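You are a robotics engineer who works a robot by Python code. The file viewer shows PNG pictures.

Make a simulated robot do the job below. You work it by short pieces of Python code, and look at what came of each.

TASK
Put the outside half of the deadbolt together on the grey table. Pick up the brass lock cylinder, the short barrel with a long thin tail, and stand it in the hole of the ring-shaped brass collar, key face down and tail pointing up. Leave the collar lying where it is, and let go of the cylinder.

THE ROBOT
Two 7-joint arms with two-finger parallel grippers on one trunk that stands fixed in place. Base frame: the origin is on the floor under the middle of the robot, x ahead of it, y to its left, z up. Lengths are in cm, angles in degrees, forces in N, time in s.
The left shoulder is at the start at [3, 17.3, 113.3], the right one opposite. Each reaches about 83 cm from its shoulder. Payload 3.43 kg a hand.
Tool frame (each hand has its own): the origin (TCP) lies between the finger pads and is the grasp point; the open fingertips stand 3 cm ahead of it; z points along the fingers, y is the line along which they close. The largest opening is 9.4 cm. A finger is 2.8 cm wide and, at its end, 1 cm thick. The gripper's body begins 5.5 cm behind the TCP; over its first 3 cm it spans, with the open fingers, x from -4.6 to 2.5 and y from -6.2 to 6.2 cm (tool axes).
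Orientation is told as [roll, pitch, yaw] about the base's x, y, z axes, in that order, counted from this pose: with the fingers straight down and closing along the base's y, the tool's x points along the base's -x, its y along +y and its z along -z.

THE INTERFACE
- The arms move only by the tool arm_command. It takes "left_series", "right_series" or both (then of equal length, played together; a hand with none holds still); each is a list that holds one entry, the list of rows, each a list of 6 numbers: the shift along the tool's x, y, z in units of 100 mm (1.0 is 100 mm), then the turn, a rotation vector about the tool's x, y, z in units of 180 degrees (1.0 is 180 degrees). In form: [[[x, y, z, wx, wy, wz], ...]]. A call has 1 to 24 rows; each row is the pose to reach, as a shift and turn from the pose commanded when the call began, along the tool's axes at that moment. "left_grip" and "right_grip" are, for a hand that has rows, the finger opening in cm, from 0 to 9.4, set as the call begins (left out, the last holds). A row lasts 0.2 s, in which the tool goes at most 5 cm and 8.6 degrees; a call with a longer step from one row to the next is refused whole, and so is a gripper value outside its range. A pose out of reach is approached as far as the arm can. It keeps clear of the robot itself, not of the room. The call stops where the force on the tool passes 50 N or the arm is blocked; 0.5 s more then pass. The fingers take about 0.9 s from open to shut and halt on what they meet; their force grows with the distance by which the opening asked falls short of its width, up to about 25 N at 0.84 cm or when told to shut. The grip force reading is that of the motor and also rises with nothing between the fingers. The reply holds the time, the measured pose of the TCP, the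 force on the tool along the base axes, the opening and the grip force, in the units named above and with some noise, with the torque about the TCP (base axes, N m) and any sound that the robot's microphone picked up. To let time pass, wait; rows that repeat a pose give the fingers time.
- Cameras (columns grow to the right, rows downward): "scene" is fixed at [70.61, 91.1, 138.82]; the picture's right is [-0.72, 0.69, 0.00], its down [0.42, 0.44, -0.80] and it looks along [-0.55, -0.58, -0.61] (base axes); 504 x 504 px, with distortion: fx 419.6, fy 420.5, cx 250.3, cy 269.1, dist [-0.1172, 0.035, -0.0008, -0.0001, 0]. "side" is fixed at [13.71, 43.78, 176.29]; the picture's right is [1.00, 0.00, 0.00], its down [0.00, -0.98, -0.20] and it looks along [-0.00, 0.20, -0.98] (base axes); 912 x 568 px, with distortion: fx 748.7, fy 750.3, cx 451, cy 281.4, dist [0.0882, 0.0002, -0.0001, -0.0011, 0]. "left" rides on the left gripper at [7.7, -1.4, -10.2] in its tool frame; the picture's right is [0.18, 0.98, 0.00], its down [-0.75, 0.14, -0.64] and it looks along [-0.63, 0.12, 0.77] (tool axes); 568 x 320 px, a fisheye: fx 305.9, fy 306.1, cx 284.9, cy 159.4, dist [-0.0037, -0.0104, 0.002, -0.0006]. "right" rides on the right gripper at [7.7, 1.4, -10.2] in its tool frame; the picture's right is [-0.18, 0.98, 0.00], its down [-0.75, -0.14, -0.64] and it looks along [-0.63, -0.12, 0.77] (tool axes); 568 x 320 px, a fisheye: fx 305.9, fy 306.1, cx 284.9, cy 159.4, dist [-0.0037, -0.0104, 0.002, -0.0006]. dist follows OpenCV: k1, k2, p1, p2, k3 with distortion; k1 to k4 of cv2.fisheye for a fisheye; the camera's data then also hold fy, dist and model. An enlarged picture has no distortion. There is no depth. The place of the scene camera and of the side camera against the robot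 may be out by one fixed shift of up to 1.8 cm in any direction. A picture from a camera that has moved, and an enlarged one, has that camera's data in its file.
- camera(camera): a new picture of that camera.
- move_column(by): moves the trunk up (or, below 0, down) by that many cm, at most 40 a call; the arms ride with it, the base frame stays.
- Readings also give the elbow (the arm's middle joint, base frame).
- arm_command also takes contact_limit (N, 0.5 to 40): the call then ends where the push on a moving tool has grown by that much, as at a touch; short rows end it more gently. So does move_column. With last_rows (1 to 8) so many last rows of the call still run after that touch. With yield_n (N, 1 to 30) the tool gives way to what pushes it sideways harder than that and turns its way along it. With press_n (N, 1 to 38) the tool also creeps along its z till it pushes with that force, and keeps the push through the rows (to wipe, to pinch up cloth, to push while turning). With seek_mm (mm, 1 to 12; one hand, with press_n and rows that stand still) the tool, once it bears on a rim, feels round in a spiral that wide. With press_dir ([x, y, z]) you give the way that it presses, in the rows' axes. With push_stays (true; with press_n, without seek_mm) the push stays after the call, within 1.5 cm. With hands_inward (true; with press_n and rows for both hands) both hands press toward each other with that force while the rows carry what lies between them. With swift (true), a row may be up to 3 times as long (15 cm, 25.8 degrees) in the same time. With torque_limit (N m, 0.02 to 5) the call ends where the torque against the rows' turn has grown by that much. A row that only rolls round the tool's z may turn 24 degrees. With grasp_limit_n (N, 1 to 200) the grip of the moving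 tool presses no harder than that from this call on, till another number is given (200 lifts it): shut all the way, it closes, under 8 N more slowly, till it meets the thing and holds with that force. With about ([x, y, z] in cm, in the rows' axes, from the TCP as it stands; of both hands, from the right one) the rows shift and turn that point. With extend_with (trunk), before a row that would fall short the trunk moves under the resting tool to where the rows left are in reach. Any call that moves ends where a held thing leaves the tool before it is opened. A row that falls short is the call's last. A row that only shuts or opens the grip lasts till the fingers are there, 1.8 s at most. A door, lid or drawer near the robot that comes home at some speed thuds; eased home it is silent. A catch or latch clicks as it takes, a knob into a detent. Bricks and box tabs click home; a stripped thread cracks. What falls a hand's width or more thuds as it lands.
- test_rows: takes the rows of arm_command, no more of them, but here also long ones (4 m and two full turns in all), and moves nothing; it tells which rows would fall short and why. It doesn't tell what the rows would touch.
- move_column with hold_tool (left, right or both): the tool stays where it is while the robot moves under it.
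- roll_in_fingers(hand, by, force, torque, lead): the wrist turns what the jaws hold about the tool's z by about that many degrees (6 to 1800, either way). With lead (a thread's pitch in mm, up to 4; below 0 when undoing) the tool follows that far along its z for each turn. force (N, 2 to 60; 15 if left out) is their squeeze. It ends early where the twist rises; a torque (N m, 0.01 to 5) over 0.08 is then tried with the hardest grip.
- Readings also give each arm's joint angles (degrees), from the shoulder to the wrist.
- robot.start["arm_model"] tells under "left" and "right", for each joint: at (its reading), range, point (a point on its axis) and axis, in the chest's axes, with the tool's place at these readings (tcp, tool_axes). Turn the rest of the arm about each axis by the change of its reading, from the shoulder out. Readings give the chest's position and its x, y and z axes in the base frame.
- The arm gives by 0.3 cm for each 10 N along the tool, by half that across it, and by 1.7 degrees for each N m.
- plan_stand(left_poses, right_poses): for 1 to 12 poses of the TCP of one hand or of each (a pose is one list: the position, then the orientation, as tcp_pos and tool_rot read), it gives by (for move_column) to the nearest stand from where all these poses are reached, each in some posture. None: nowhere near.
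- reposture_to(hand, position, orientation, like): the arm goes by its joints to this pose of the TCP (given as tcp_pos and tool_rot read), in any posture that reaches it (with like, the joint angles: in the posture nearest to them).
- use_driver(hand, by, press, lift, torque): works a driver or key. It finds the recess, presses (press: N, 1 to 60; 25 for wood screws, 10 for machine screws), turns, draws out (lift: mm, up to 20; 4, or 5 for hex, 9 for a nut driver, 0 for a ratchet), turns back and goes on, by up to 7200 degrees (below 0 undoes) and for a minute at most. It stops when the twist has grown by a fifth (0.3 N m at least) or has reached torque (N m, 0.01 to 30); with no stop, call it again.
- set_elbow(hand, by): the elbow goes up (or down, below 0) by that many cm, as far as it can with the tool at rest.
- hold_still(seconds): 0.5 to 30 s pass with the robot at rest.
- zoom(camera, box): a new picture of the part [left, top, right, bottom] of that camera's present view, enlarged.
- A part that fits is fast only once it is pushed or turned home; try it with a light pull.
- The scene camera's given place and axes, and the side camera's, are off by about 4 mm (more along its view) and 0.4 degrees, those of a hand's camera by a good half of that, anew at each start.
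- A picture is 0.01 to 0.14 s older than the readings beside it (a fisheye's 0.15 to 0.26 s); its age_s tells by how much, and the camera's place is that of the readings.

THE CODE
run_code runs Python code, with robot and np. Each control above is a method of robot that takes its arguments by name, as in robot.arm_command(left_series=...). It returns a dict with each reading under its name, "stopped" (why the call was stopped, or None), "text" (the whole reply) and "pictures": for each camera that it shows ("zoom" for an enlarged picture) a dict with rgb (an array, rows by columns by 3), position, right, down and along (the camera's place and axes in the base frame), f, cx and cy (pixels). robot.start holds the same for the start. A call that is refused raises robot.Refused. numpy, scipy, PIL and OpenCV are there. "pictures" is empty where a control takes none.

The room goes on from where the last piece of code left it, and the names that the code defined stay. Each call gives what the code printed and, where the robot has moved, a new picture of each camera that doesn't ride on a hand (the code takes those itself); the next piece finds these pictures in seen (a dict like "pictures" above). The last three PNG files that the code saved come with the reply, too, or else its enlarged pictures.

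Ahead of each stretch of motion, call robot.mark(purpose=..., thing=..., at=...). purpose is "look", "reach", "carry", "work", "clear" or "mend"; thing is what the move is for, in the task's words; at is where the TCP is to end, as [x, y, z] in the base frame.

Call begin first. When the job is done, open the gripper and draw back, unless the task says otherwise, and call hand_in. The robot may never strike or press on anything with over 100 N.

Request:
begin()

```text
The code runs in /workdir/runs/start0.
time: 0.0
left_tcp_pos: [28.06, 43.24, 101.65]
left_tool_rot: [0.0, 0.0, -0.1]
left_wrist_force: [0.0, 0.3, -0.1]
left_torque: [0.02, 0.0, -0.01]
left_gripper_width: 9.41
left_finger_force: 0.2
left_joint angles: [37.4, 5.8, -3.1, 120.3, -22.1, 42.9, -25.6]
left_elbow: [8.21, 32.3, 141.73]
right_tcp_pos: [42.73, 4.62, 106.36]
right_tool_rot: [-0.1, 0.0, 0.0]
right_wrist_force: [-0.7, 0.0, -0.4]
right_torque: [-0.03, -0.03, 0.01]
right_gripper_width: 9.4
right_finger_force: 0.0
right_joint angles: [-37.4, 39.0, -6.7, 94.4, -15.0, 58.5, 40.9]
right_elbow: [21.69, -12.46, 139.35]
trunk travel left (down, up): [-25.0, 16.0]
chest position: [0.04, 0.01, 113.33]
chest axes: [[1.0, 0.0, 0.0], [0.0, 1.0, 0.0], [0.0, 0.0, 1.0]]
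at 0 s; pictures: scene, side
```

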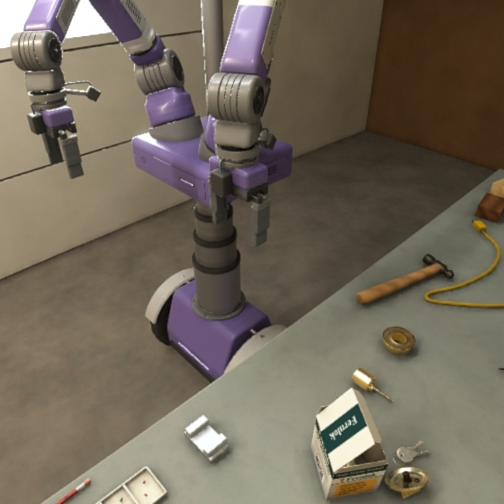

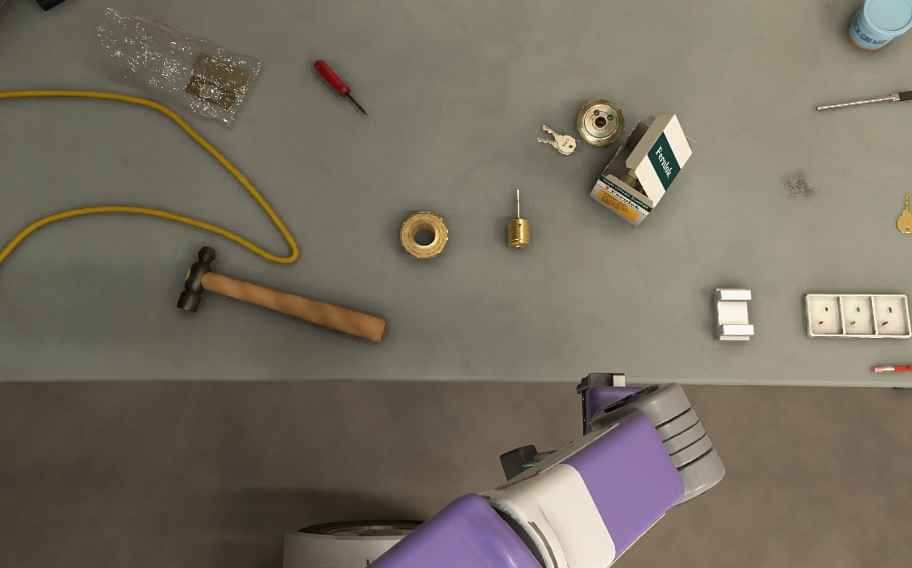

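```python
import pprint
s=robot.start
print({k:(v if k not in('pictures','text','arm_model') else '...') for k,v in s.items()})
pprint.pprint(s['arm_model'])
for k,p in s['pictures'].items():
    print(k,{a:b for a,b in p.items() if a!='rgb'})
from PIL import Image
z1=robot.zoom(camera='side',box=[390,160,550,280]); 
z2=robot.zoom(camera='scene',box=[335,315,435,415]);
for n,z in (('z1',z1),('z2',z2)):
    p=z['pictures']['zoom']; print({a:b for a,b in p.items() if a!='rgb'},p['rgb'].shape)
    Image.fromarray(p['rgb']).save(n+'.png')
```

```text
{'stopped': None, 'text': '...', 'time': 0.0, 'left_tcp_pos': [28.06, 43.24, 101.65], 'left_tool_rot': [0.0, 0.0, -0.1], 'left_wrist_force': [0.0, 0.3, -0.1], 'left_torque': [0.02, 0.0, -0.01], 'left_gripper_width': 9.41, 'left_finger_force': 0.2, 'left_joint angles': [37.4, 5.8, -3.1, 120.3, -22.1, 42.9, -25.6], 'left_elbow': [8.21, 32.3, 141.73], 'right_tcp_pos': [42.73, 4.62, 106.36], 'right_tool_rot': [-0.1, 0.0, 0.0], 'right_wrist_force': [-0.7, 0.0, -0.4], 'right_torque': [-0.03, -0.03, 0.01], 'right_gripper_width': 9.4, 'right_finger_force': 0.0, 'right_joint angles': [-37.4, 39.0, -6.7, 94.4, -15.0, 58.5, 40.9], 'right_elbow': [21.69, -12.46, 139.35], 'trunk travel left (down, up)': [-25.0, 16.0], 'chest position': [0.04, 0.01, 113.33], 'chest axes': [[1.0, 0.0, 0.0], [0.0, 1.0, 0.0], [0.0, 0.0, 1.0]], 'pictures': '...', 'arm_model': '...'}
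{'left': {'at': [37.41, 5.75, -3.1, 120.25, -22.08, 42.85, -25.65],
          'axis': [[0.0, 0.3429, 0.9394],
                   [-0.6076, 0.7461, -0.2724],
                   [-0.0796, -0.3984, -0.9138],
                   [-0.6495, 0.7161, -0.2556],
                   [-0.6131, -0.2944, 0.7331],
                   [-0.4328, 0.9015, 0.0],
                   [0.0, 0.0, 1.0]],
          'point': [[3.0, 11.92, -14.85],
                    [3.0, 17.34, 0.0],
                    [3.77, 21.2, 8.84],
                    [8.25, 32.22, 28.34],
                    [15.69, 37.27, 23.6],
                    [28.09, 43.23, 8.76],
                    [28.09, 43.23, 1.76]],
          'range': [[-129.0, 129.0],
                    [-84.0, 118.0],
                    [-147.0, 147.0],
                    [2.0, 147.0],
                    [-164.0, 164.0],
                    [-115.0, 115.0],
                    [-172.0, 172.0]],
          'slides': [False, False, False, False, False, False, False],
          'tcp': [28.09, 43.23, -11.74],
          'tool_axes': [[-1.0, 0.0, 0.0], [0.0, 1.0, 0.0], [0.0, 0.0, -1.0]]},
 'right': {'at': [-37.37, 38.98, -6.73, 94.36, -14.96, 58.51, 40.88],
           'axis': [[0.0, 0.3429, -0.9394],
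                    [-0.6069, 0.7466, 0.2725],
                    [0.5, 0.0921, 0.8611],
                    [-0.5304, 0.8186, 0.2204],
                    [0.6446, 0.5583, -0.5223],
                    [-0.6545, 0.756, 0.0003],
                    [-0.0001, 0.0003, -1.0]],
           'point': [[3.0, -11.92, -14.85],
                     [3.0, -17.34, 0.0],
                     [7.84, -16.45, 8.33],
                     [21.55, -12.36, 26.14],
                     [29.64, -6.57, 24.09],
                     [42.69, 4.73, 13.52],
                     [42.69, 4.73, 6.52]],
           'range': [[-129.0, 129.0],
                     [-84.0, 118.0],
                     [-147.0, 147.0],
                     [2.0, 147.0],
                     [-164.0, 164.0],
                     [-115.0, 115.0],
                     [-172.0, 172.0]],
           'slides': [False, False, False, False, False, False, False],
           'tcp': [42.69, 4.74, -6.98],
           'tool_axes': [[-1.0, -0.0001, 0.0001],
                         [-0.0001, 1.0, 0.0003],
                         [-0.0001, 0.0003, -1.0]]}}
scene {'position': array([ 70.61,  91.1 , 138.82]), 'right': array([-0.7238,  0.69  ,  0.    ]), 'down': array([ 0.4176,  0.4381, -0.7961]), 'along': array([-0.5493, -0.5762, -0.6052]), 'f': 419.6, 'cx': 250.3, 'cy': 269.1, 'fy': 420.5, 'dist': array([-1.172e-01,  3.500e-02, -8.000e-04, -1.000e-04,  0.000e+00]), 'model': 'radial', 'age_s': 0.019}
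right {'position': array([ 34.98,   6.22, 116.45]), 'right': array([1.851e-01, 9.827e-01, 7.000e-04]), 'down': array([ 0.7528, -0.1423,  0.6427]), 'along': array([ 0.6317, -0.1186, -0.7661]), 'f': 305.9, 'cx': 284.9, 'cy': 159.4, 'fy': 306.1, 'dist': array([-0.0037, -0.0104,  0.002 , -0.0006]), 'model': 'fisheye', 'age_s': 0.224}
left {'position': array([ 20.32,  41.86, 111.72]), 'right': array([-1.849e-01,  9.828e-01, -1.000e-04]), 'down': array([0.7541, 0.1418, 0.6413]), 'along': array([ 0.6302,  0.1185, -0.7673]), 'f': 305.9, 'cx': 284.9, 'cy': 159.4, 'fy': 306.1, 'dist': array([-0.0037, -0.0104,  0.002 , -0.0006]), 'model': 'fisheye', 'age_s': 0.169}
side {'position': array([ 13.71,  43.78, 176.29]), 'right': array([1.    , 0.0019, 0.    ]), 'down': array([ 0.0019, -0.9794, -0.2017]), 'along': array([-4.000e-04,  2.017e-01, -9.795e-01]), 'f': 748.7, 'cx': 451.0, 'cy': 281.4, 'fy': 750.3, 'dist': array([ 0.0882,  0.0002, -0.0001, -0.0011,  0.    ]), 'model': 'radial', 'age_s': 0.036}
{'position': array([ 13.71,  43.78, 176.29]), 'right': array([1.    , 0.0019, 0.    ]), 'down': array([ 0.0019, -0.9794, -0.2017]), 'along': array([-4.000e-04,  2.017e-01, -9.795e-01]), 'f': 3583.9, 'cx': 365.2, 'cy': 578.3, 'age_s': 0.036} (572, 912, 3)
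{'position': array([ 70.61,  91.1 , 138.82]), 'right': array([-0.7238,  0.69  ,  0.    ]), 'down': array([ 0.4176,  0.4381, -0.7961]), 'along': array([-0.5493, -0.5762, -0.6052]), 'f': 1986.4, 'cx': -403.5, 'cy': -215.0, 'age_s': 0.019} (504, 504, 3)
at 0 s; pictures: z1.png, z2.png
```

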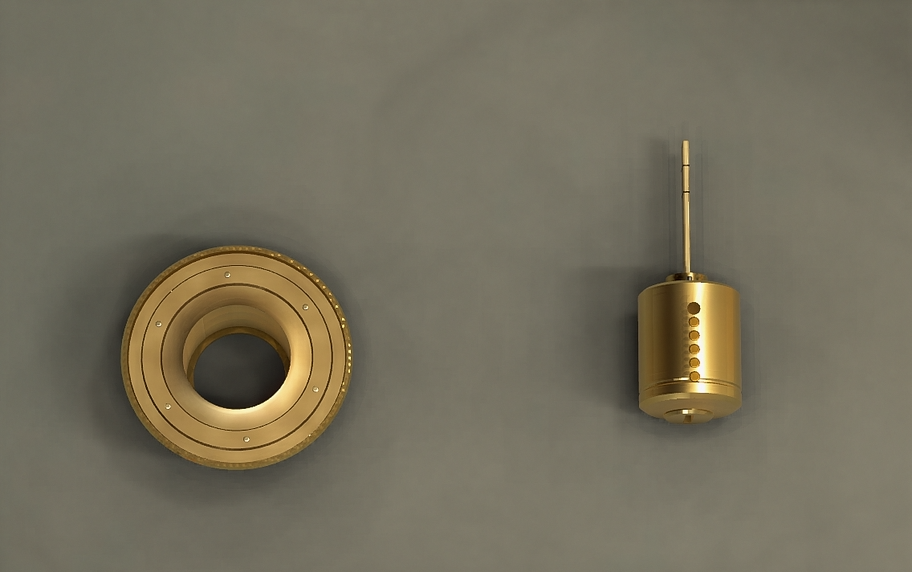

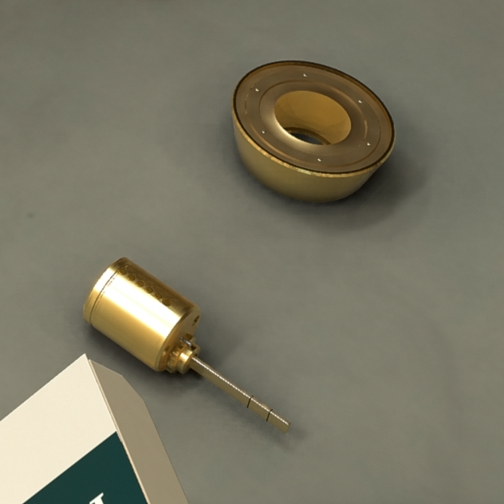

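```python
import cv2
from scipy.spatial.transform import Rotation as Rot
np.set_printoptions(precision=3,suppress=True)
def ray(p,u,v):
    m=p.get('model')
    if m is None or 'dist' not in p:
        x,y=(u-p['cx'])/p['f'],(v-p['cy'])/p.get('fy',p['f'])
    else:
        K=np.array([[p['f'],0,p['cx']],[0,p['fy'],p['cy']],[0,0,1.]])
        pt=np.array([[[u,v]]],float)
        x,y=(cv2.fisheye.undistortPoints(pt,K,np.array(p['dist'])) if m=='fisheye' else cv2.undistortPoints(pt,K,np.array(p['dist'])))[0,0]
    d=x*np.array(p['right'])+y*np.array(p['down'])+np.array(p['along'])
    return np.array(p['position']),d/np.linalg.norm(d)
def proj(p,X):
    X=np.atleast_2d(X)-p['position']
    c=np.stack([X@p['right'],X@p['down'],X@p['along']],1)
    m=p.get('model')
    if m is None or 'dist' not in p:
        return np.stack([p['cx']+p['f']*c[:,0]/c[:,2],p['cy']+p.get('fy',p['f'])*c[:,1]/c[:,2]],1)
    K=np.array([[p['f'],0,p['cx']],[0,p['fy'],p['cy']],[0,0,1.]])
    f=cv2.fisheye.projectPoints if m=='fisheye' else cv2.projectPoints
    return f(c.reshape(-1,1,3),np.zeros(3),np.zeros(3),K,np.array(p['dist']))[0].reshape(-1,2)
def tri(*rs):
    A=np.zeros((3,3));b=np.zeros(3)
    for o,d in rs:
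        M=np.eye(3)-np.outer(d,d);A+=M;b+=M@o
    X=np.linalg.solve(A,b)
    return X,[round(float(np.linalg.norm(np.cross(X-o,d))),2) for o,d in rs]
def atz(r,z):
    o,d=r;return o+d*(z-o[2])/d[2]
P1=z1['pictures']['zoom'];P2=z2['pictures']['zoom']
print('tail tip',tri(ray(P1,686,141),ray(P2,287,427)))
print('tail root',tri(ray(P1,688,274),ray(P2,191,360)))
print('collar top',tri(ray(P1,236,358),ray(P2,314,117)))
def zoom(cam,box,name):
    p=robot.zoom(camera=cam,box=box)['pictures']['zoom']
    Image.fromarray(p['rgb']).save(name+'.png');return p
A=zoom('side',[460,180,580,256],'a')
B=zoom('side',[365,197,485,273],'b')
C=zoom('scene',[340,345,410,415],'c')
```

```text
tail tip (array([22.945, 77.164, 77.089]), [0.0, 0.0])
tail root (array([22.942, 73.159, 77.073]), [0.01, 0.01])
collar top (array([ 9.992, 70.31 , 78.399]), [0.03, 0.03])
at 0 s; pictures: a.png, b.png, c.png
```

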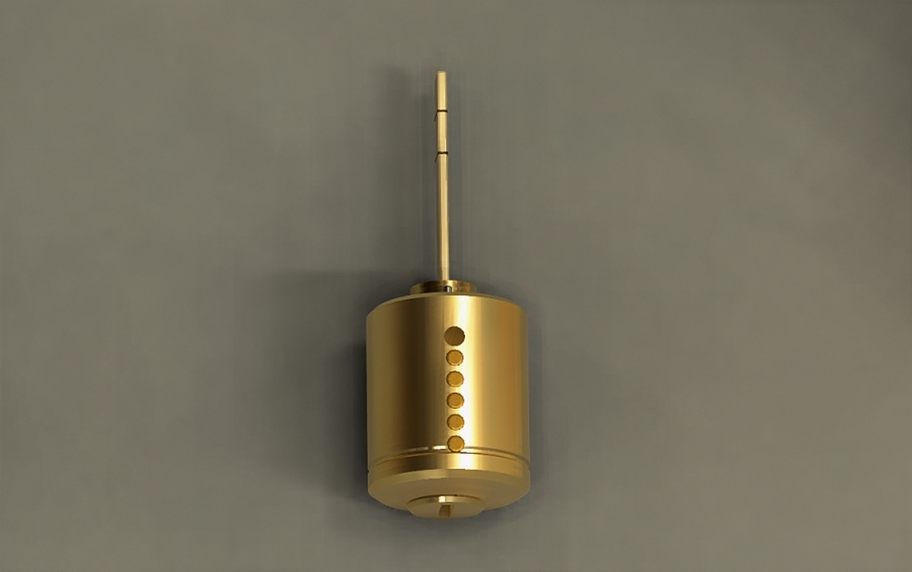

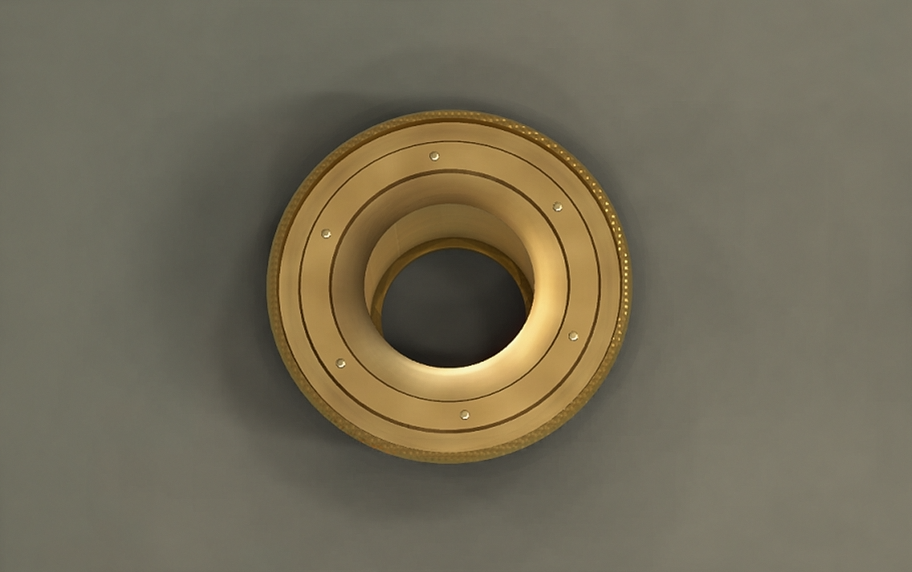

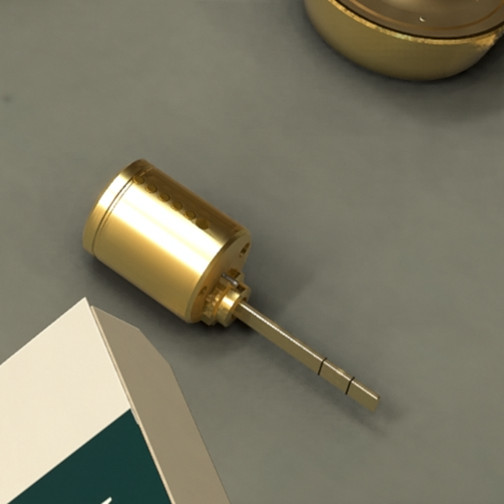

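```python
L0=robot.camera(camera='left')['pictures']['left']
Image.fromarray(L0['rgb']).resize((1136,640),Image.LANCZOS).save('l0.png')
print(proj(L0,[[22.945,77.164,77.089],[22.94,71,77.5]]))
D=zoom('left',[450,0,568,80],'d')
E=zoom('scene',[370,312,430,372],'e')
print(proj(D,[[22.945,77.164,77.089],[22.942,73.159,77.073]]))
```

```text
[[522.679  53.536]
 [496.935  40.062]]
[[246.055 360.754]
 [185.517 346.725]]
at 0 s; pictures: l0.png, d.png, e.png
```

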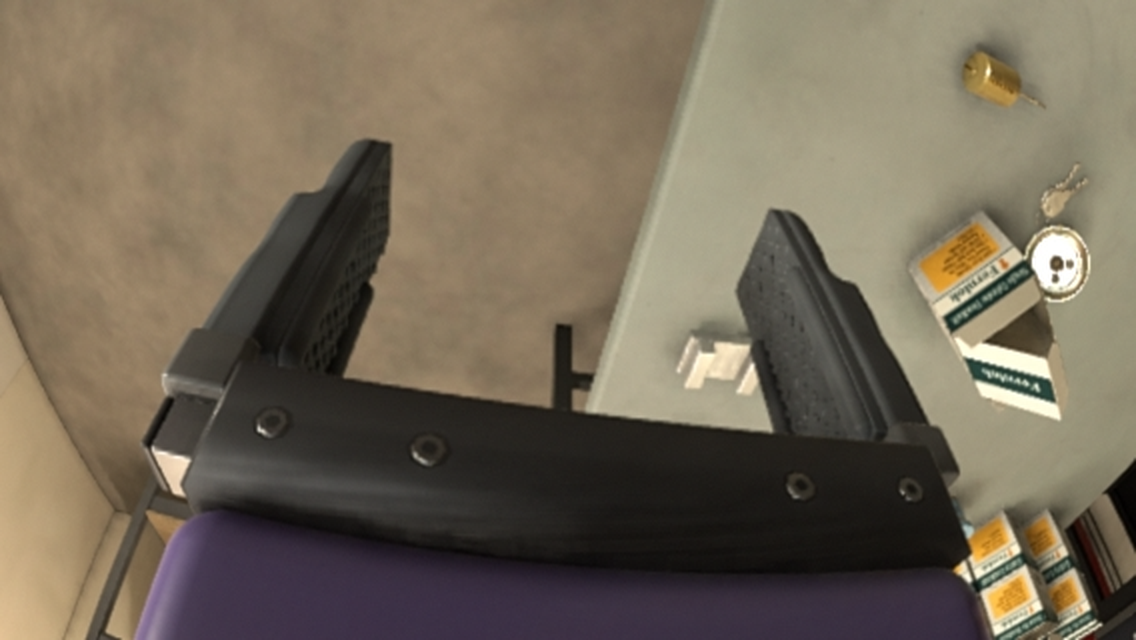

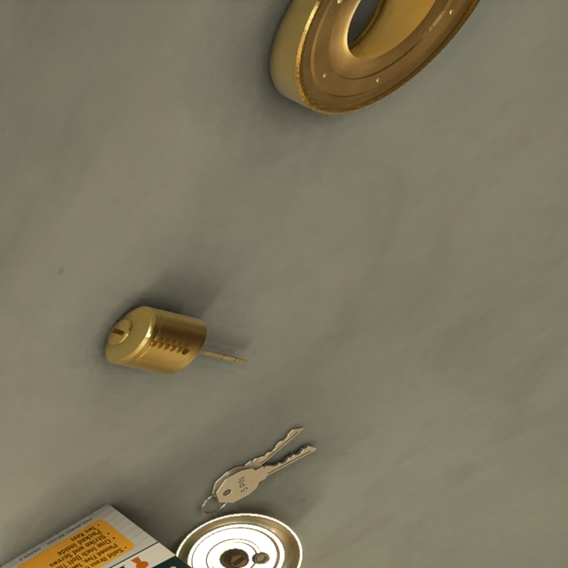

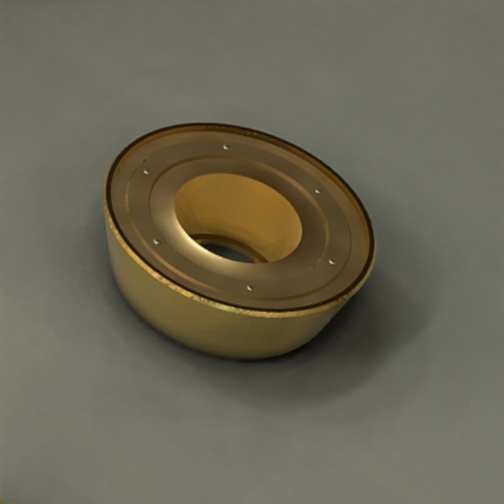

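```python
dB=[(434,156),(557,207),(573,336),(464,414),(340,363),(326,233)]
dE=[(226,147),(318,190),(331,261),(250,288),(156,241),(146,172)]
for sgn in (1,-1):
  for k in range(6):
    r=[tri(ray(B,*dB[i]),ray(E,*dE[(k+sgn*i)%6])) for i in range(6)]
    e=np.mean([x[1][0] for x in r]); zs=np.array([x[0] for x in r])
    if e<0.2: print(sgn,k,e,zs.mean(0),zs[:,2])
zc=78.3
for nm,pts in dict(outer=[(267,287),(632,287),(450,110),(450,463)],funnel=[(331,287),(570,287)],bore=[(365,280),(535,285)],lip=[(382,320),(528,310)]).items():
    X=np.array([atz(ray(B,*p),zc) for p in pts]);print(nm,X,np.linalg.norm(X[0]-X[1]))
for p in [(367,315),(527,312),(368,488),(530,488),(455,336),(456,444),(441,71),(445,280),(446,510)]:
    print(p,atz(ray(A,*p),77.6))
F=zoom('scene',[195,160,295,260],'f')
G=zoom('scene',[10,95,110,195],'g')
def Rtool(rpy): return Rot.from_euler('xyz',rpy,degrees=True).as_matrix()@np.diag([-1,1,-1.])
from PIL import ImageDraw
for p,n,h in((F,'f','left'),(G,'g','right')):
    R=Rtool(s[h+'_tool_rot']);t=np.array(s[h+'_tcp_pos'])
    im=Image.fromarray(p['rgb']).resize((1008,1008),Image.LANCZOS);d=ImageDraw.Draw(im)
    for sx in(-1.4,1.4):
        for y in(-5.7,-4.7,4.7,5.7):
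            u,v=proj(p,t+R@[sx,y,3])[0]*2+.5;d.ellipse([u-2,v-2,u+2,v+2],fill='red')
    im.save(n+'.png')
```

```text
1 2 0.02 [10.039 70.299 78.471] [78.497 78.477 78.48  78.433 78.443 78.494]
-1 1 0.11833333333333333 [ 9.99  70.304 78.353] [80.545 82.456 80.493 76.303 73.991 76.328]
outer [[ 6.757 70.311 78.3  ]
 [13.306 70.323 78.3  ]
 [10.01  73.623 78.3  ]
 [10.07  67.073 78.3  ]] 6.549368521953515
funnel [[ 7.905 70.313 78.3  ]
 [12.193 70.321 78.3  ]] 4.288490621224355
bore [[ 8.513 70.444 78.3  ]
 [11.565 70.357 78.3  ]] 3.052980827949236
lip [[ 8.827 69.703 78.3  ]
 [11.443 69.894 78.3  ]] 2.6222783118655038
(367, 315) [21.463 72.399 77.6  ]
(527, 312) [24.363 72.461 77.6  ]
(368, 488) [21.438 69.166 77.6  ]
(530, 488) [24.354 69.172 77.6  ]
(455, 336) [23.051 72.007 77.6  ]
(456, 444) [23.035 69.988 77.6  ]
(441, 71) [22.878 77.032 77.6  ]
(445, 280) [22.887 73.061 77.6  ]
(446, 510) [22.835 68.761 77.6  ]
at 0 s; pictures: f.png, g.png
```

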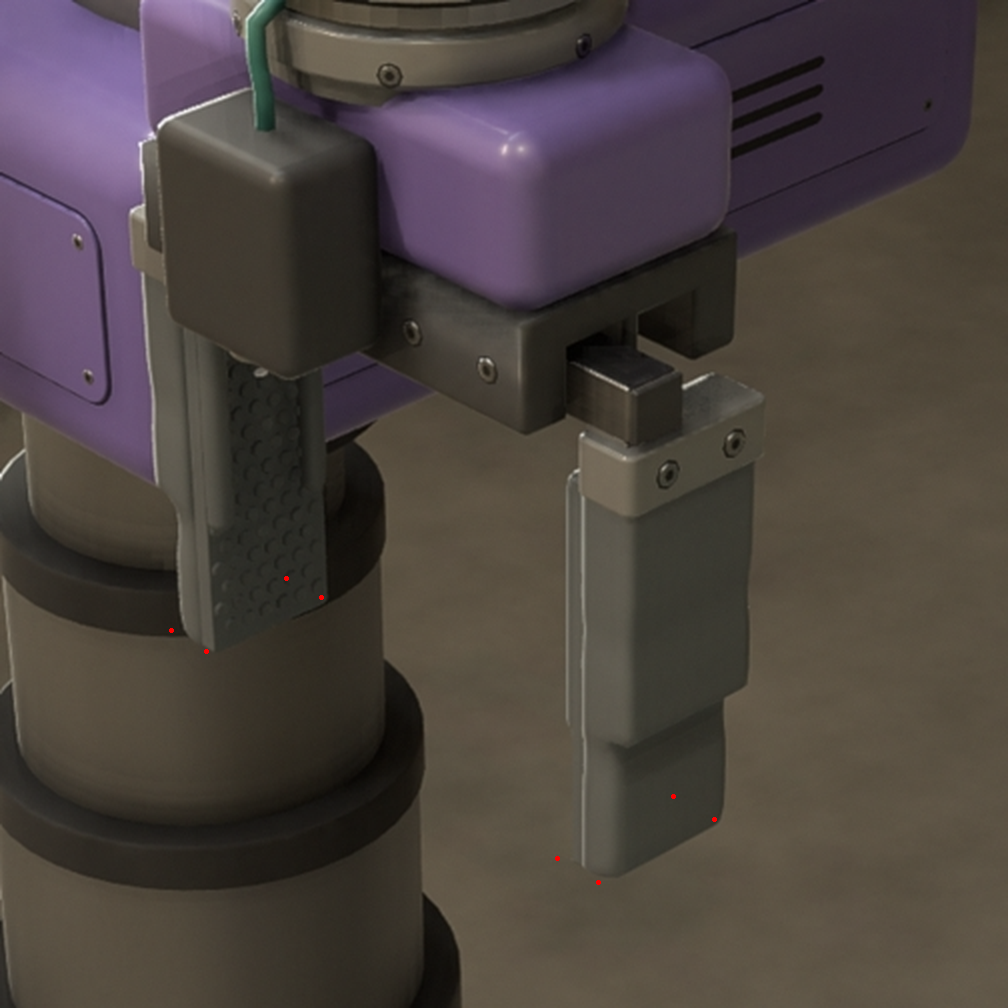

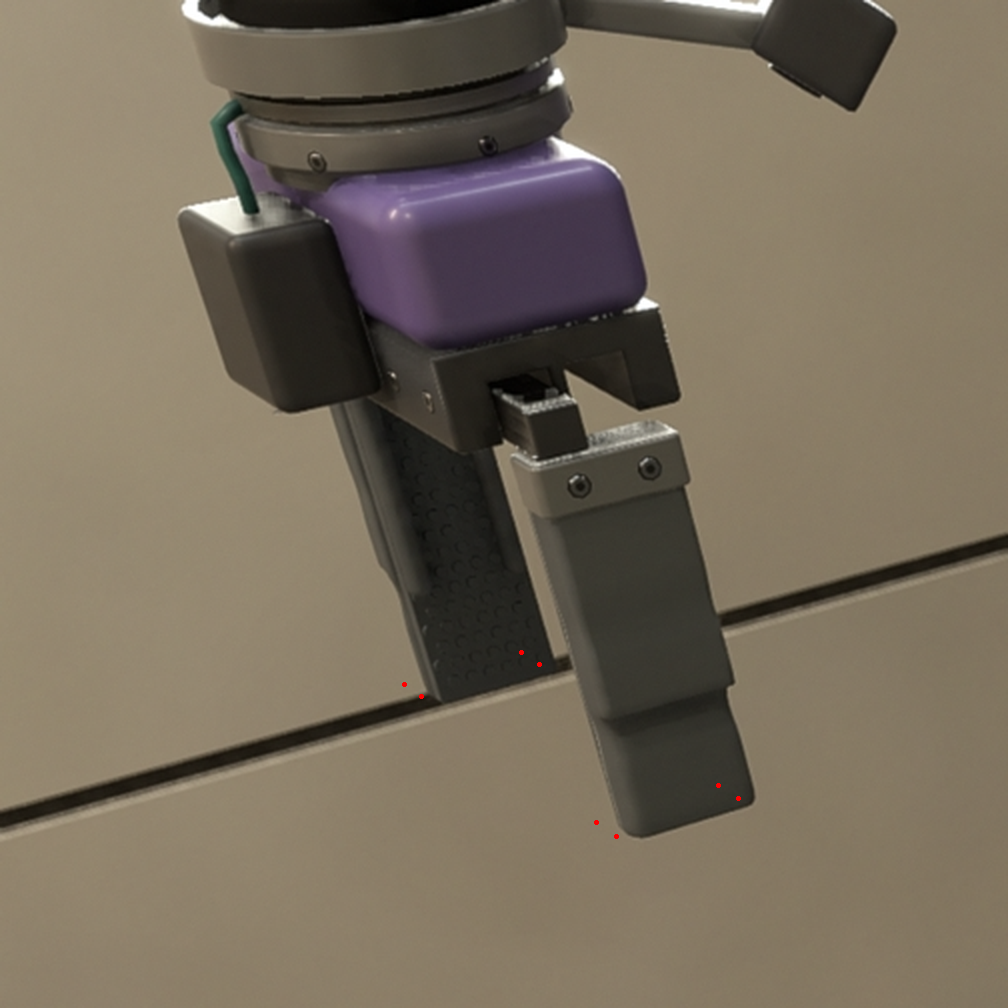

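```python
def rpy_of(R): return Rot.from_matrix(R@np.diag([-1,1,-1.])).as_euler('xyz',degrees=True)
def Rx(a): return Rot.from_euler('x',a,degrees=True).as_matrix()
def Ry(a): return Rot.from_euler('y',a,degrees=True).as_matrix()
def Rz(a): return Rot.from_euler('z',a,degrees=True).as_matrix()
R90=Rtool([0,0,-90]);print(R90)
def pick_pose(al,amin=1.85,face=np.array([22.9,69.15,77.55]),yaw=0):
    R=Rz(yaw)@Rx(-al)@R90
    a=np.radians(al)
    T=face+Rz(yaw)@np.array([0,amin+1.4*np.cos(a),-1.1+1.4*np.sin(a)])
    return T-3*R[:,2],R
def place_pose(al,psi,amin=1.85,h=0):
    p,R=pick_pose(al,amin); M=Rz(psi)@Rx(90)
    return np.array([10.04,70.3,76.4+h])+M@(p-np.array([22.9,69.15,77.55])),M@R
for al in (0,4,6,8,9,10,12,15,20,30):
    p,R=pick_pose(al);p2,R2=place_pose(al,25)
    w=p-20.5*R[:,2]
    r=robot.plan_stand(left_poses=[list(p)+list(rpy_of(R)),list(p2)+list(rpy_of(R2))])
    print(al,p,rpy_of(R),round(np.hypot(w[0]-3,w[1]-17.34),2),w[2].round(1),{k:v for k,v in r.items() if k not in('pictures',)})
```

```text
[[-0.  1.  0.]
 [ 1.  0.  0.]
 [ 0.  0. -1.]]
solution.py:74: UserWarning: Gimbal lock detected. Setting third angle to zero since it is not possible to uniquely determine all angles.
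0 [22.9  72.4  79.45] [  0.   0. -90.] 58.55 100.0 {'stopped': None, 'text': 'by: -10.0', 'by': -10.0}
4 [22.9   72.606 79.54 ] [ -0.  -4. -90.] 60.09 100.0 {'stopped': None, 'text': 'by: None', 'by': None}
6 [22.9   72.706 79.58 ] [  0.  -6. -90.] 60.85 100.0 {'stopped': None, 'text': 'by: None', 'by': None}
8 [22.9   72.804 79.616] [  0.  -8. -90.] 61.62 99.9 {'stopped': None, 'text': 'by: None', 'by': None}
9 [22.9   72.852 79.632] [ -0.  -9. -90.] 62.0 99.9 {'stopped': None, 'text': 'by: None', 'by': None}
10 [22.9   72.9   79.648] [  0. -10. -90.] 62.38 99.8 {'stopped': None, 'text': 'by: None', 'by': None}
12 [22.9   72.993 79.676] [  0. -12. -90.] 63.13 99.7 {'stopped': None, 'text': 'by: None', 'by': None}
15 [22.9   73.129 79.71 ] [ -0. -15. -90.] 64.25 99.5 {'stopped': None, 'text': 'by: None', 'by': None}
20 [22.9   73.342 79.748] [  0. -20. -90.] 66.08 99.0 {'stopped': None, 'text': 'by: None', 'by': None}
30 [22.9   73.712 79.748] [ -0. -30. -90.] 69.53 97.5 {'stopped': None, 'text': 'by: None', 'by': None}
at 0 s; pictures: scene, side
```

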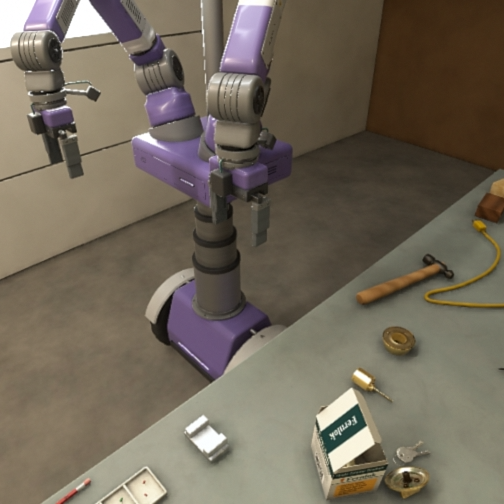

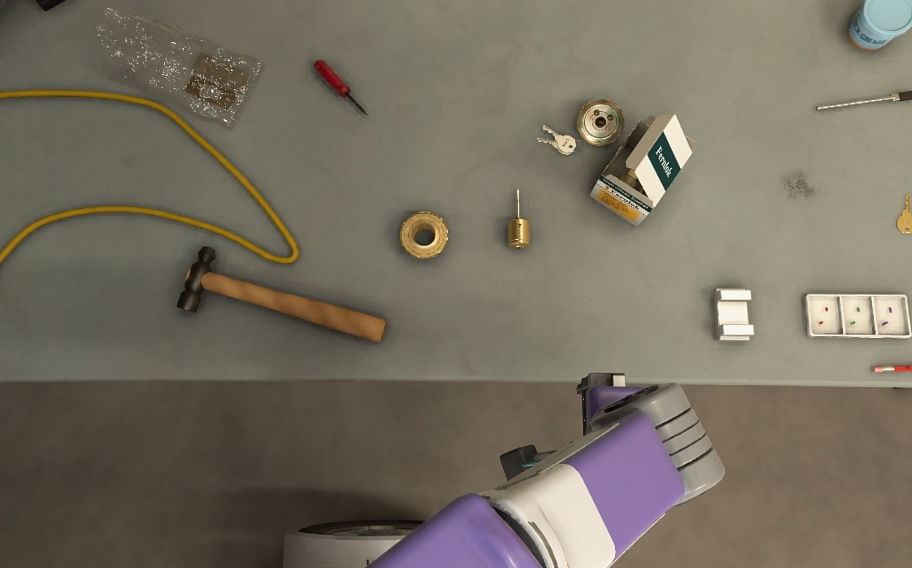

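```python
from scipy.spatial.transform import Slerp
cmd_p=np.array([28.09,43.23,101.59]);cmd_R=Rtool([0,0,0])
def rows_of(poses,p0=None,R0=None):
    p0=cmd_p if p0 is None else p0;R0=cmd_R if R0 is None else R0
    return [[float(x) for x in np.r_[R0.T@(p-p0)/10,Rot.from_matrix(R0.T@R).as_rotvec()/np.pi]] for p,R in poses]
def interp(a,b,n):
    sl=Slerp([0,1],Rot.from_matrix([a[1],b[1]]))
    return [(a[0]+(b[0]-a[0])*t,sl(t).as_matrix()) for t in np.arange(1,n+1)/n]
up=np.array([0,0,13.])
for al in (0,2,4,6,8,9,10,12):
    p,R=pick_pose(al)
    r=robot.test_rows(left_series=[rows_of(interp((cmd_p,cmd_R),(p+up,R),14))])
    print(al,r['text'])
```

```text
0 every row is in reach
2 every row is in reach
4 every row is in reach
6 every row is in reach
8 every row is in reach
9 every row is in reach
10 every row is in reach
12 left hand would fall short: row 14 (row 14: the arm is stretched; short by 0.6 cm and 2.0 degrees; no clear posture reaches the last pose from here; it does with the tool turned by [30.0, 0.0, 0.0] degrees about the base axes; with extend_with the robot looks for a place from which the rows are in reach)
at 0 s; pictures: scene, side
```

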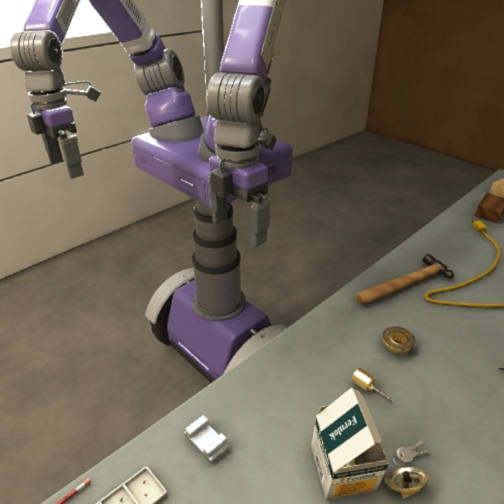

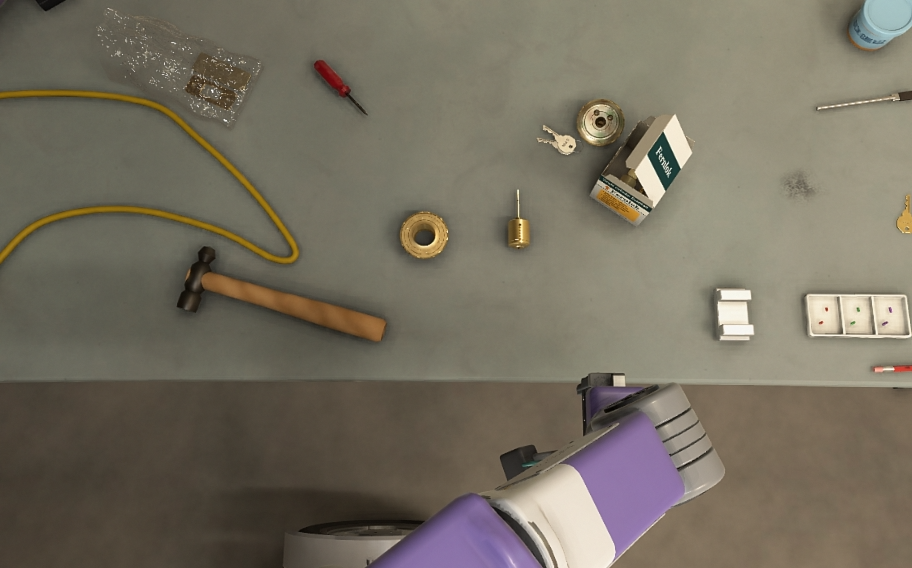

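```python
for dz in (11,13):
  up=np.array([0,0,dz*1.])
  for psi in (0,15,25,35):
    pk=pick_pose(8);pl=place_pose(8,psi);pl_up=place_pose(8,psi,h=5)
    lift=(pk[0]+[0,-1.5,5],pk[1])
    path=interp((cmd_p-up,cmd_R),pk,6)+[lift]+interp(lift,pl_up,12)+[pl]
    r=robot.test_rows(left_series=[rows_of([(p+up,R) for p,R in path])])
    print(dz,psi,pl[0],r['text'])
F=zoom('scene',[190,60,330,260],'f')
G=zoom('scene',[0,20,150,190],'g')
H=zoom('side',[480,350,750,568],'h')
```

```text
11 0 [10.04  68.234 80.054] every row is in reach
11 15 [10.575 68.305 80.054] every row is in reach
11 25 [10.913 68.428 80.054] every row is in reach
11 35 [11.225 68.608 80.054] every row is in reach
13 0 [10.04  68.234 80.054] every row is in reach
13 15 [10.575 68.305 80.054] every row is in reach
13 25 [10.913 68.428 80.054] every row is in reach
13 35 [11.225 68.608 80.054] every row is in reach
at 0 s; pictures: scene, side, f.png, g.png, h.png
```

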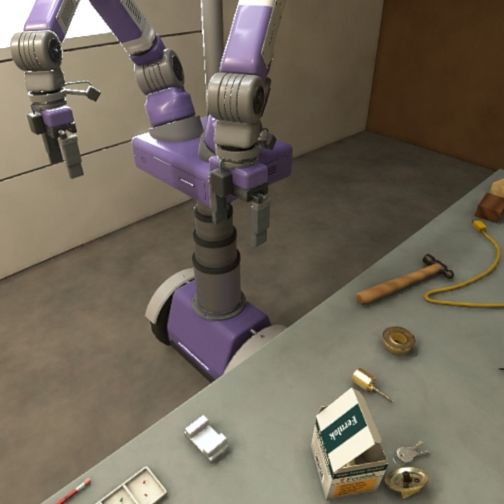

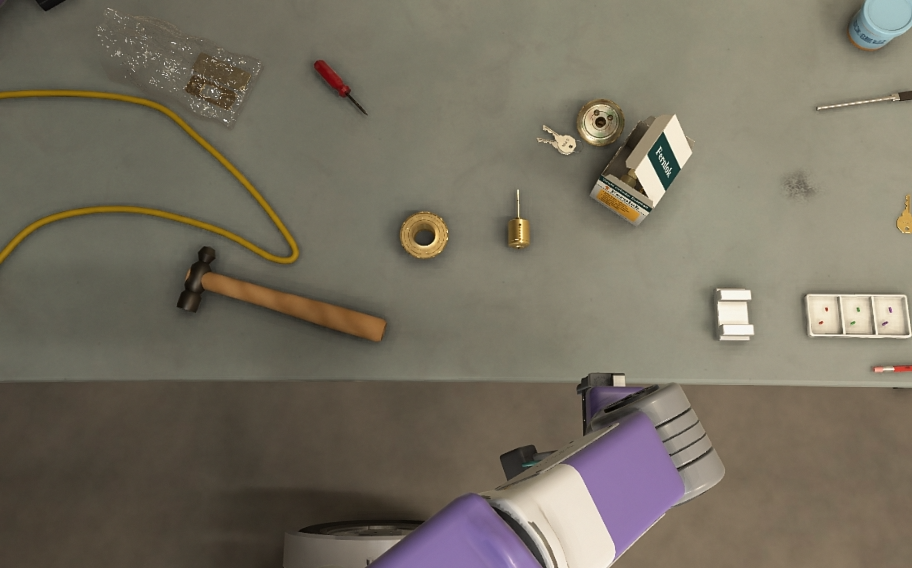

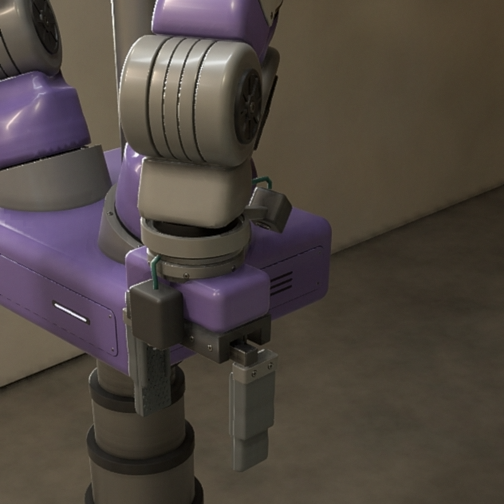

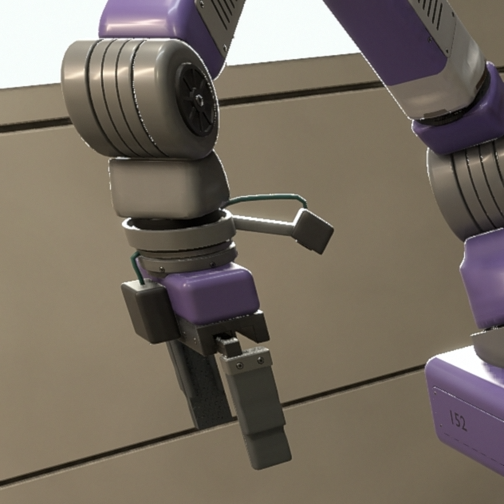

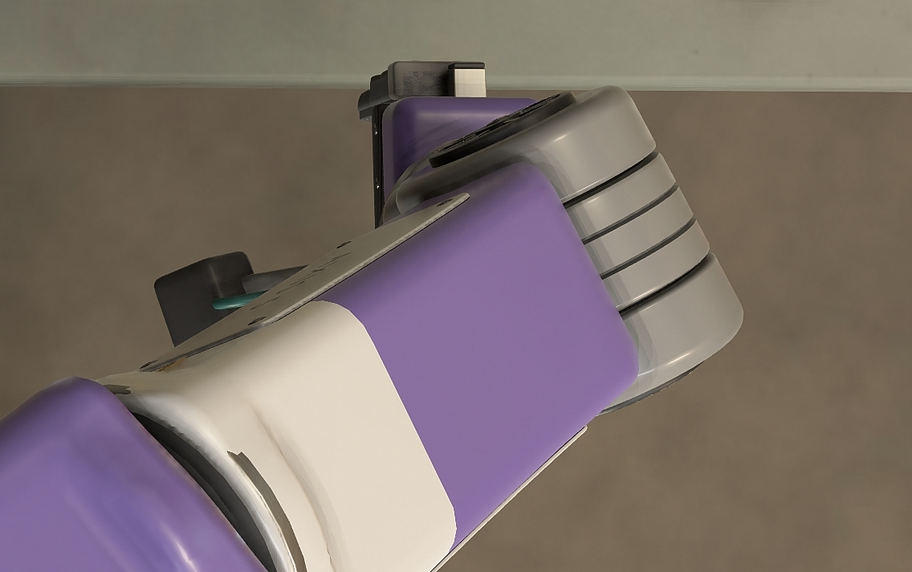

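```python
def ease(n):
    t=np.arange(1,n+1)/n
    return 0.5*t+0.5*(3*t*t-2*t**3)
def path_to(b,n,a=None):
    a=(cmd_p,cmd_R) if a is None else a
    sl=Slerp([0,1],Rot.from_matrix([a[1],b[1]]))
    return [(a[0]+(b[0]-a[0])*t,sl(min(t,1)).as_matrix()) for t in ease(n)]
def show(r):
    print({k:v for k,v in r.items() if k.startswith('left') or k in('stopped','time','chest position','sound')})
def go(poses,**kw):
    global cmd_p,cmd_R,last
    last=robot.arm_command(left_series=[rows_of(poses)],**kw)
    cmd_p,cmd_R=poses[-1][0].copy(),poses[-1][1].copy()
    show(last);print('cmd',cmd_p,rpy_of(cmd_R));return last
pk=pick_pose(8)
hover=(pk[0]+[0,-0.3,5.0],pk[1])
robot.mark(purpose='reach',thing='brass lock cylinder',at=[float(x) for x in hover[0]])
r=robot.move_column(by=-12);show(r)
cmd_p=np.array(r['left_tcp_pos']);cmd_R=Rtool(r['left_tool_rot'])
pth=path_to(hover,14)
t=robot.test_rows(left_series=[rows_of(pth)]);print(t['text'])
if 'every row' in t['text']:
    go(pth,left_grip=5.5)
    L1=robot.camera(camera='left')['pictures']['left']
    Image.fromarray(L1['rgb']).resize((1136,640),Image.LANCZOS).save('l1.png')
```

```text
{'stopped': None, 'time': 2.0, 'left_tcp_pos': [28.18, 43.21, 89.63], 'left_tool_rot': [0.0, 0.0, -0.1], 'left_wrist_force': [0.3, -0.4, -0.3], 'left_torque': [0.01, -0.02, 0.01], 'left_gripper_width': 9.41, 'left_finger_force': 0.1, 'left_joint angles': [37.5, 5.8, -3.1, 120.2, -22.1, 42.8, -25.7], 'left_elbow': [8.22, 32.36, 129.68], 'chest position': [-0.08, 0.04, 101.36]}
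every row is in reach
{'stopped': None, 'time': 5.4, 'left_tcp_pos': [22.59, 72.52, 84.55], 'left_tool_rot': [0.0, -8.2, -90.2], 'left_wrist_force': [-0.5, -0.7, -0.2], 'left_torque': [-0.02, 0.0, 0.03], 'left_gripper_width': 5.48, 'left_finger_force': 0.1, 'left_joint angles': [72.0, 51.7, 7.5, 33.8, -10.4, 83.7, -157.9], 'left_elbow': [11.83, 47.72, 108.44], "left joints allow a turn about the tool's z of": [20.0, -340.0], 'chest position': [-0.08, 0.05, 101.35]}
cmd [22.9   72.504 84.616] [  0.  -8. -90.]
at 5 s; pictures: scene, side, l1.png
```

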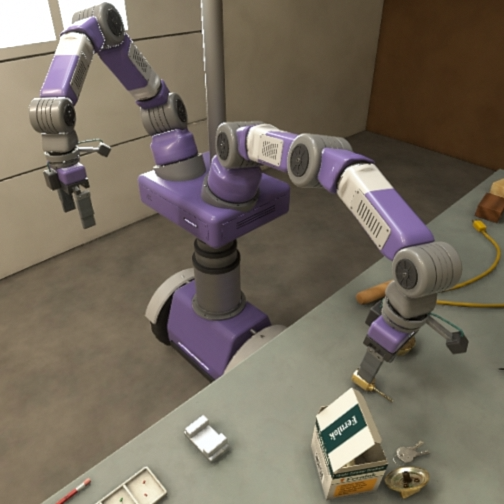

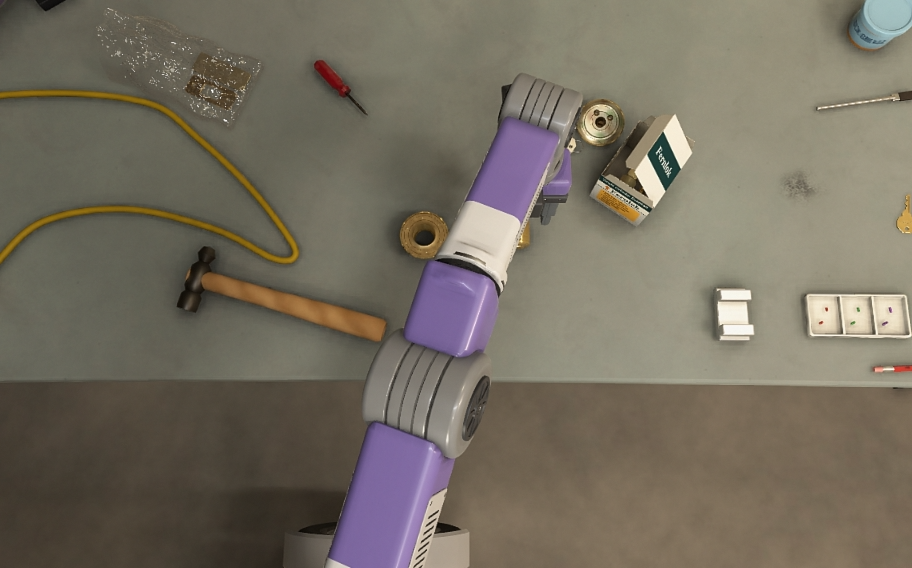

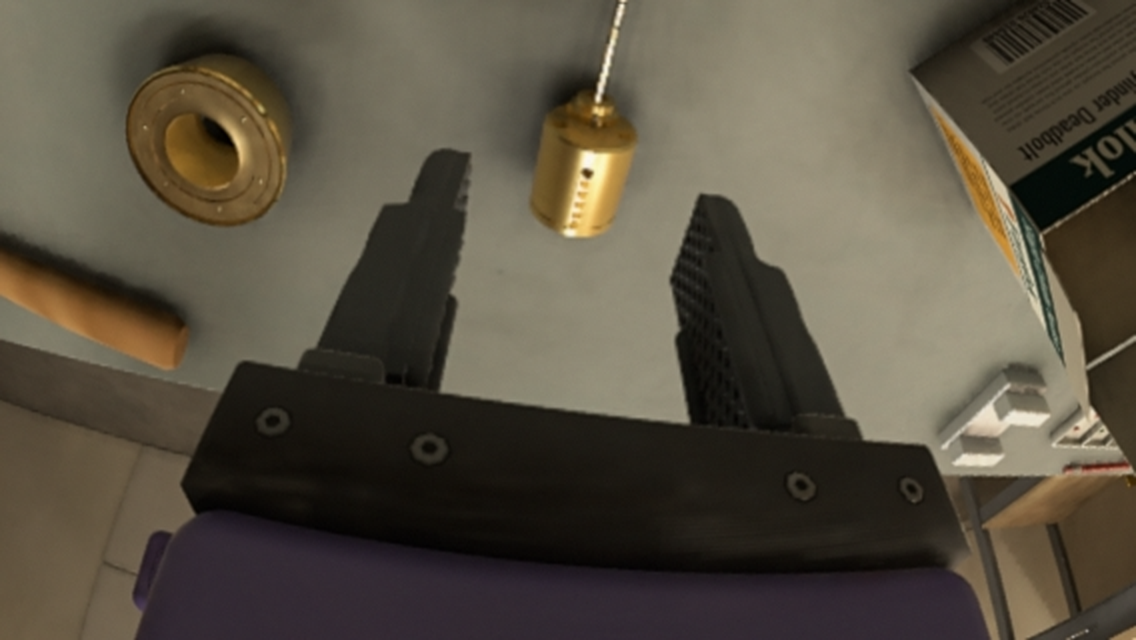

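```python
I1=zoom('left',[215,0,375,150],'i1')
I2=zoom('left',[50,15,160,125],'i2')
I3=zoom('scene',[325,325,415,415],'i3')
for p in(I1,I2): print({a:b for a,b in p.items() if a!='rgb'},p['rgb'].shape)
r=last
tp=np.array(r['left_tcp_pos']);tR=Rtool(r['left_tool_rot'])
print(tR.T@(I1['position']-tp))
```

```text
{'position': array([21.16, 81.62, 93.44]), 'right': array([ 0.983,  0.181, -0.027]), 'down': array([ 0.141, -0.655,  0.742]), 'along': array([ 0.117, -0.733, -0.67 ]), 'f': 955.9, 'cx': 245.8, 'cy': 582.9, 'age_s': 0.179} (568, 568, 3)
{'position': array([21.16, 81.62, 93.44]), 'right': array([ 0.983,  0.181, -0.027]), 'down': array([ 0.141, -0.655,  0.742]), 'along': array([ 0.117, -0.733, -0.67 ]), 'f': 860.2, 'cx': 942.1, 'cy': 624.7, 'age_s': 0.179} (568, 568, 3)
[  7.734  -1.462 -10.096]
at 5 s; pictures: i1.png, i2.png, i3.png
```

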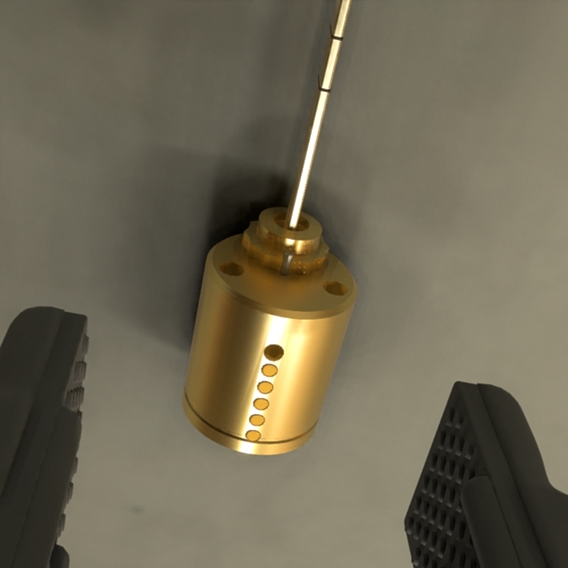

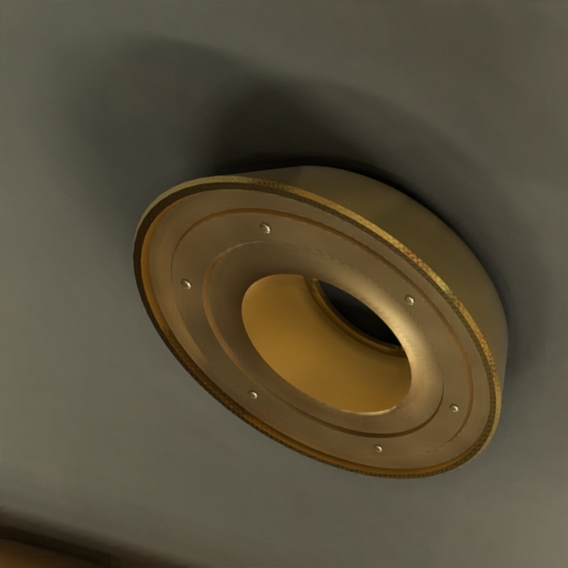

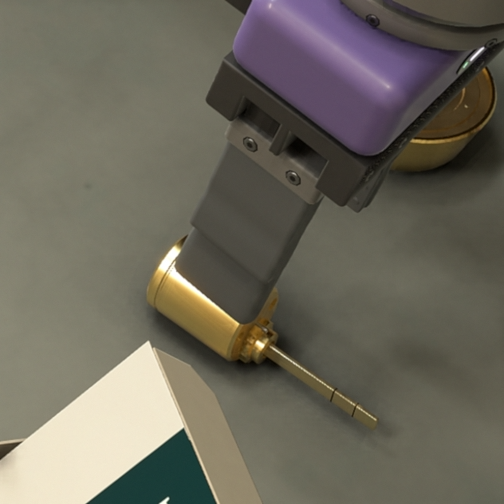

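```python
from scipy.optimize import least_squares
dots=np.array([tri(ray(B,*dB[i]),ray(E,*dE[(2+i)%6]))[0] for i in range(6)])
dI=[(265,229),(409,300),(455,408),(378,448),(254,395),(186,285)]
pr=proj(I2,dots);print(pr)
order=[int(np.argmin(np.linalg.norm(np.array(dI)-q,axis=1))) for q in pr];print(order)
dI2=np.array(dI)[order]
n1=tri(ray(A,442,111),ray(C,351,377));n2=tri(ray(A,442,153),ray(C,325,358));print(n1,n2)
pinsA=[(455,336),(455,358),(455,379),(455,401),(455,422),(456,444)]
pinsC=[(203,222),(189,213),(176,204),(164,195),(152,186),(139,177)]
for a,c in zip(pinsA,pinsC):print(tri(ray(A,*a),ray(C,*c)))
pinsI=np.array([(274,352),(269,370),(265,387),(261,403),(257,420),(253,436)])
def res(x):
    o=x[:3];pins=np.array([atz(ray(A,*a),x[3]) for a in pinsA])
    return np.r_[(proj(I2,dots+o)-dI2).ravel(),(proj(I1,pins+o)-pinsI).ravel(),(proj(I1,np.array([n1[0],n2[0]])+o)-[(337,38),(325,90)]).ravel()]
so=least_squares(res,[0,0,0,79]);print(so.x,so.fun)
# fingertips as the hand camera sees them
for q in [(86,316),(458,381),(405,524)]:
    o,d=ray(I1,*q);o=tR.T@(o-tp);d=tR.T@d;print(q,o+d*(3-o[2])/d[2])
```

```text
[[240.476 238.963]
 [388.124 309.586]
 [436.533 417.996]
 [361.115 456.452]
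 [233.251 403.502]
 [161.416 294.58 ]]
[0, 1, 2, 3, 4, 5]
(array([22.903, 76.376, 77.31 ]), [0.02, 0.02]) (array([22.881, 75.597, 77.291]), [0.04, 0.04])
(array([22.893, 71.624, 79.052]), [0.04, 0.04])
(array([22.893, 71.214, 79.038]), [0.03, 0.03])
(array([22.889, 70.821, 79.04 ]), [0.02, 0.02])
(array([22.875, 70.428, 79.037]), [0.04, 0.04])
(array([22.865, 70.043, 79.046]), [0.04, 0.04])
(array([22.873, 69.639, 79.056]), [0.05, 0.05])
[ 0.211  0.042 -0.388 78.968] [-0.538  0.401 -0.552 -0.513 -0.808 -0.621  0.979 -2.197 -0.163 -1.965
 -0.589 -0.361  1.206  0.199  1.4    0.344  0.967  0.081  0.477  1.034
  0.331 -0.312  1.008 -0.297 -0.965  2.419 -2.173  0.582]
(86, 316) [ 1.5   -2.639  3.   ]
(458, 381) [1.508 2.991 3.   ]
(405, 524) [-1.23   2.984  3.   ]
at 5 s; pictures: none, as the robot has not moved
```

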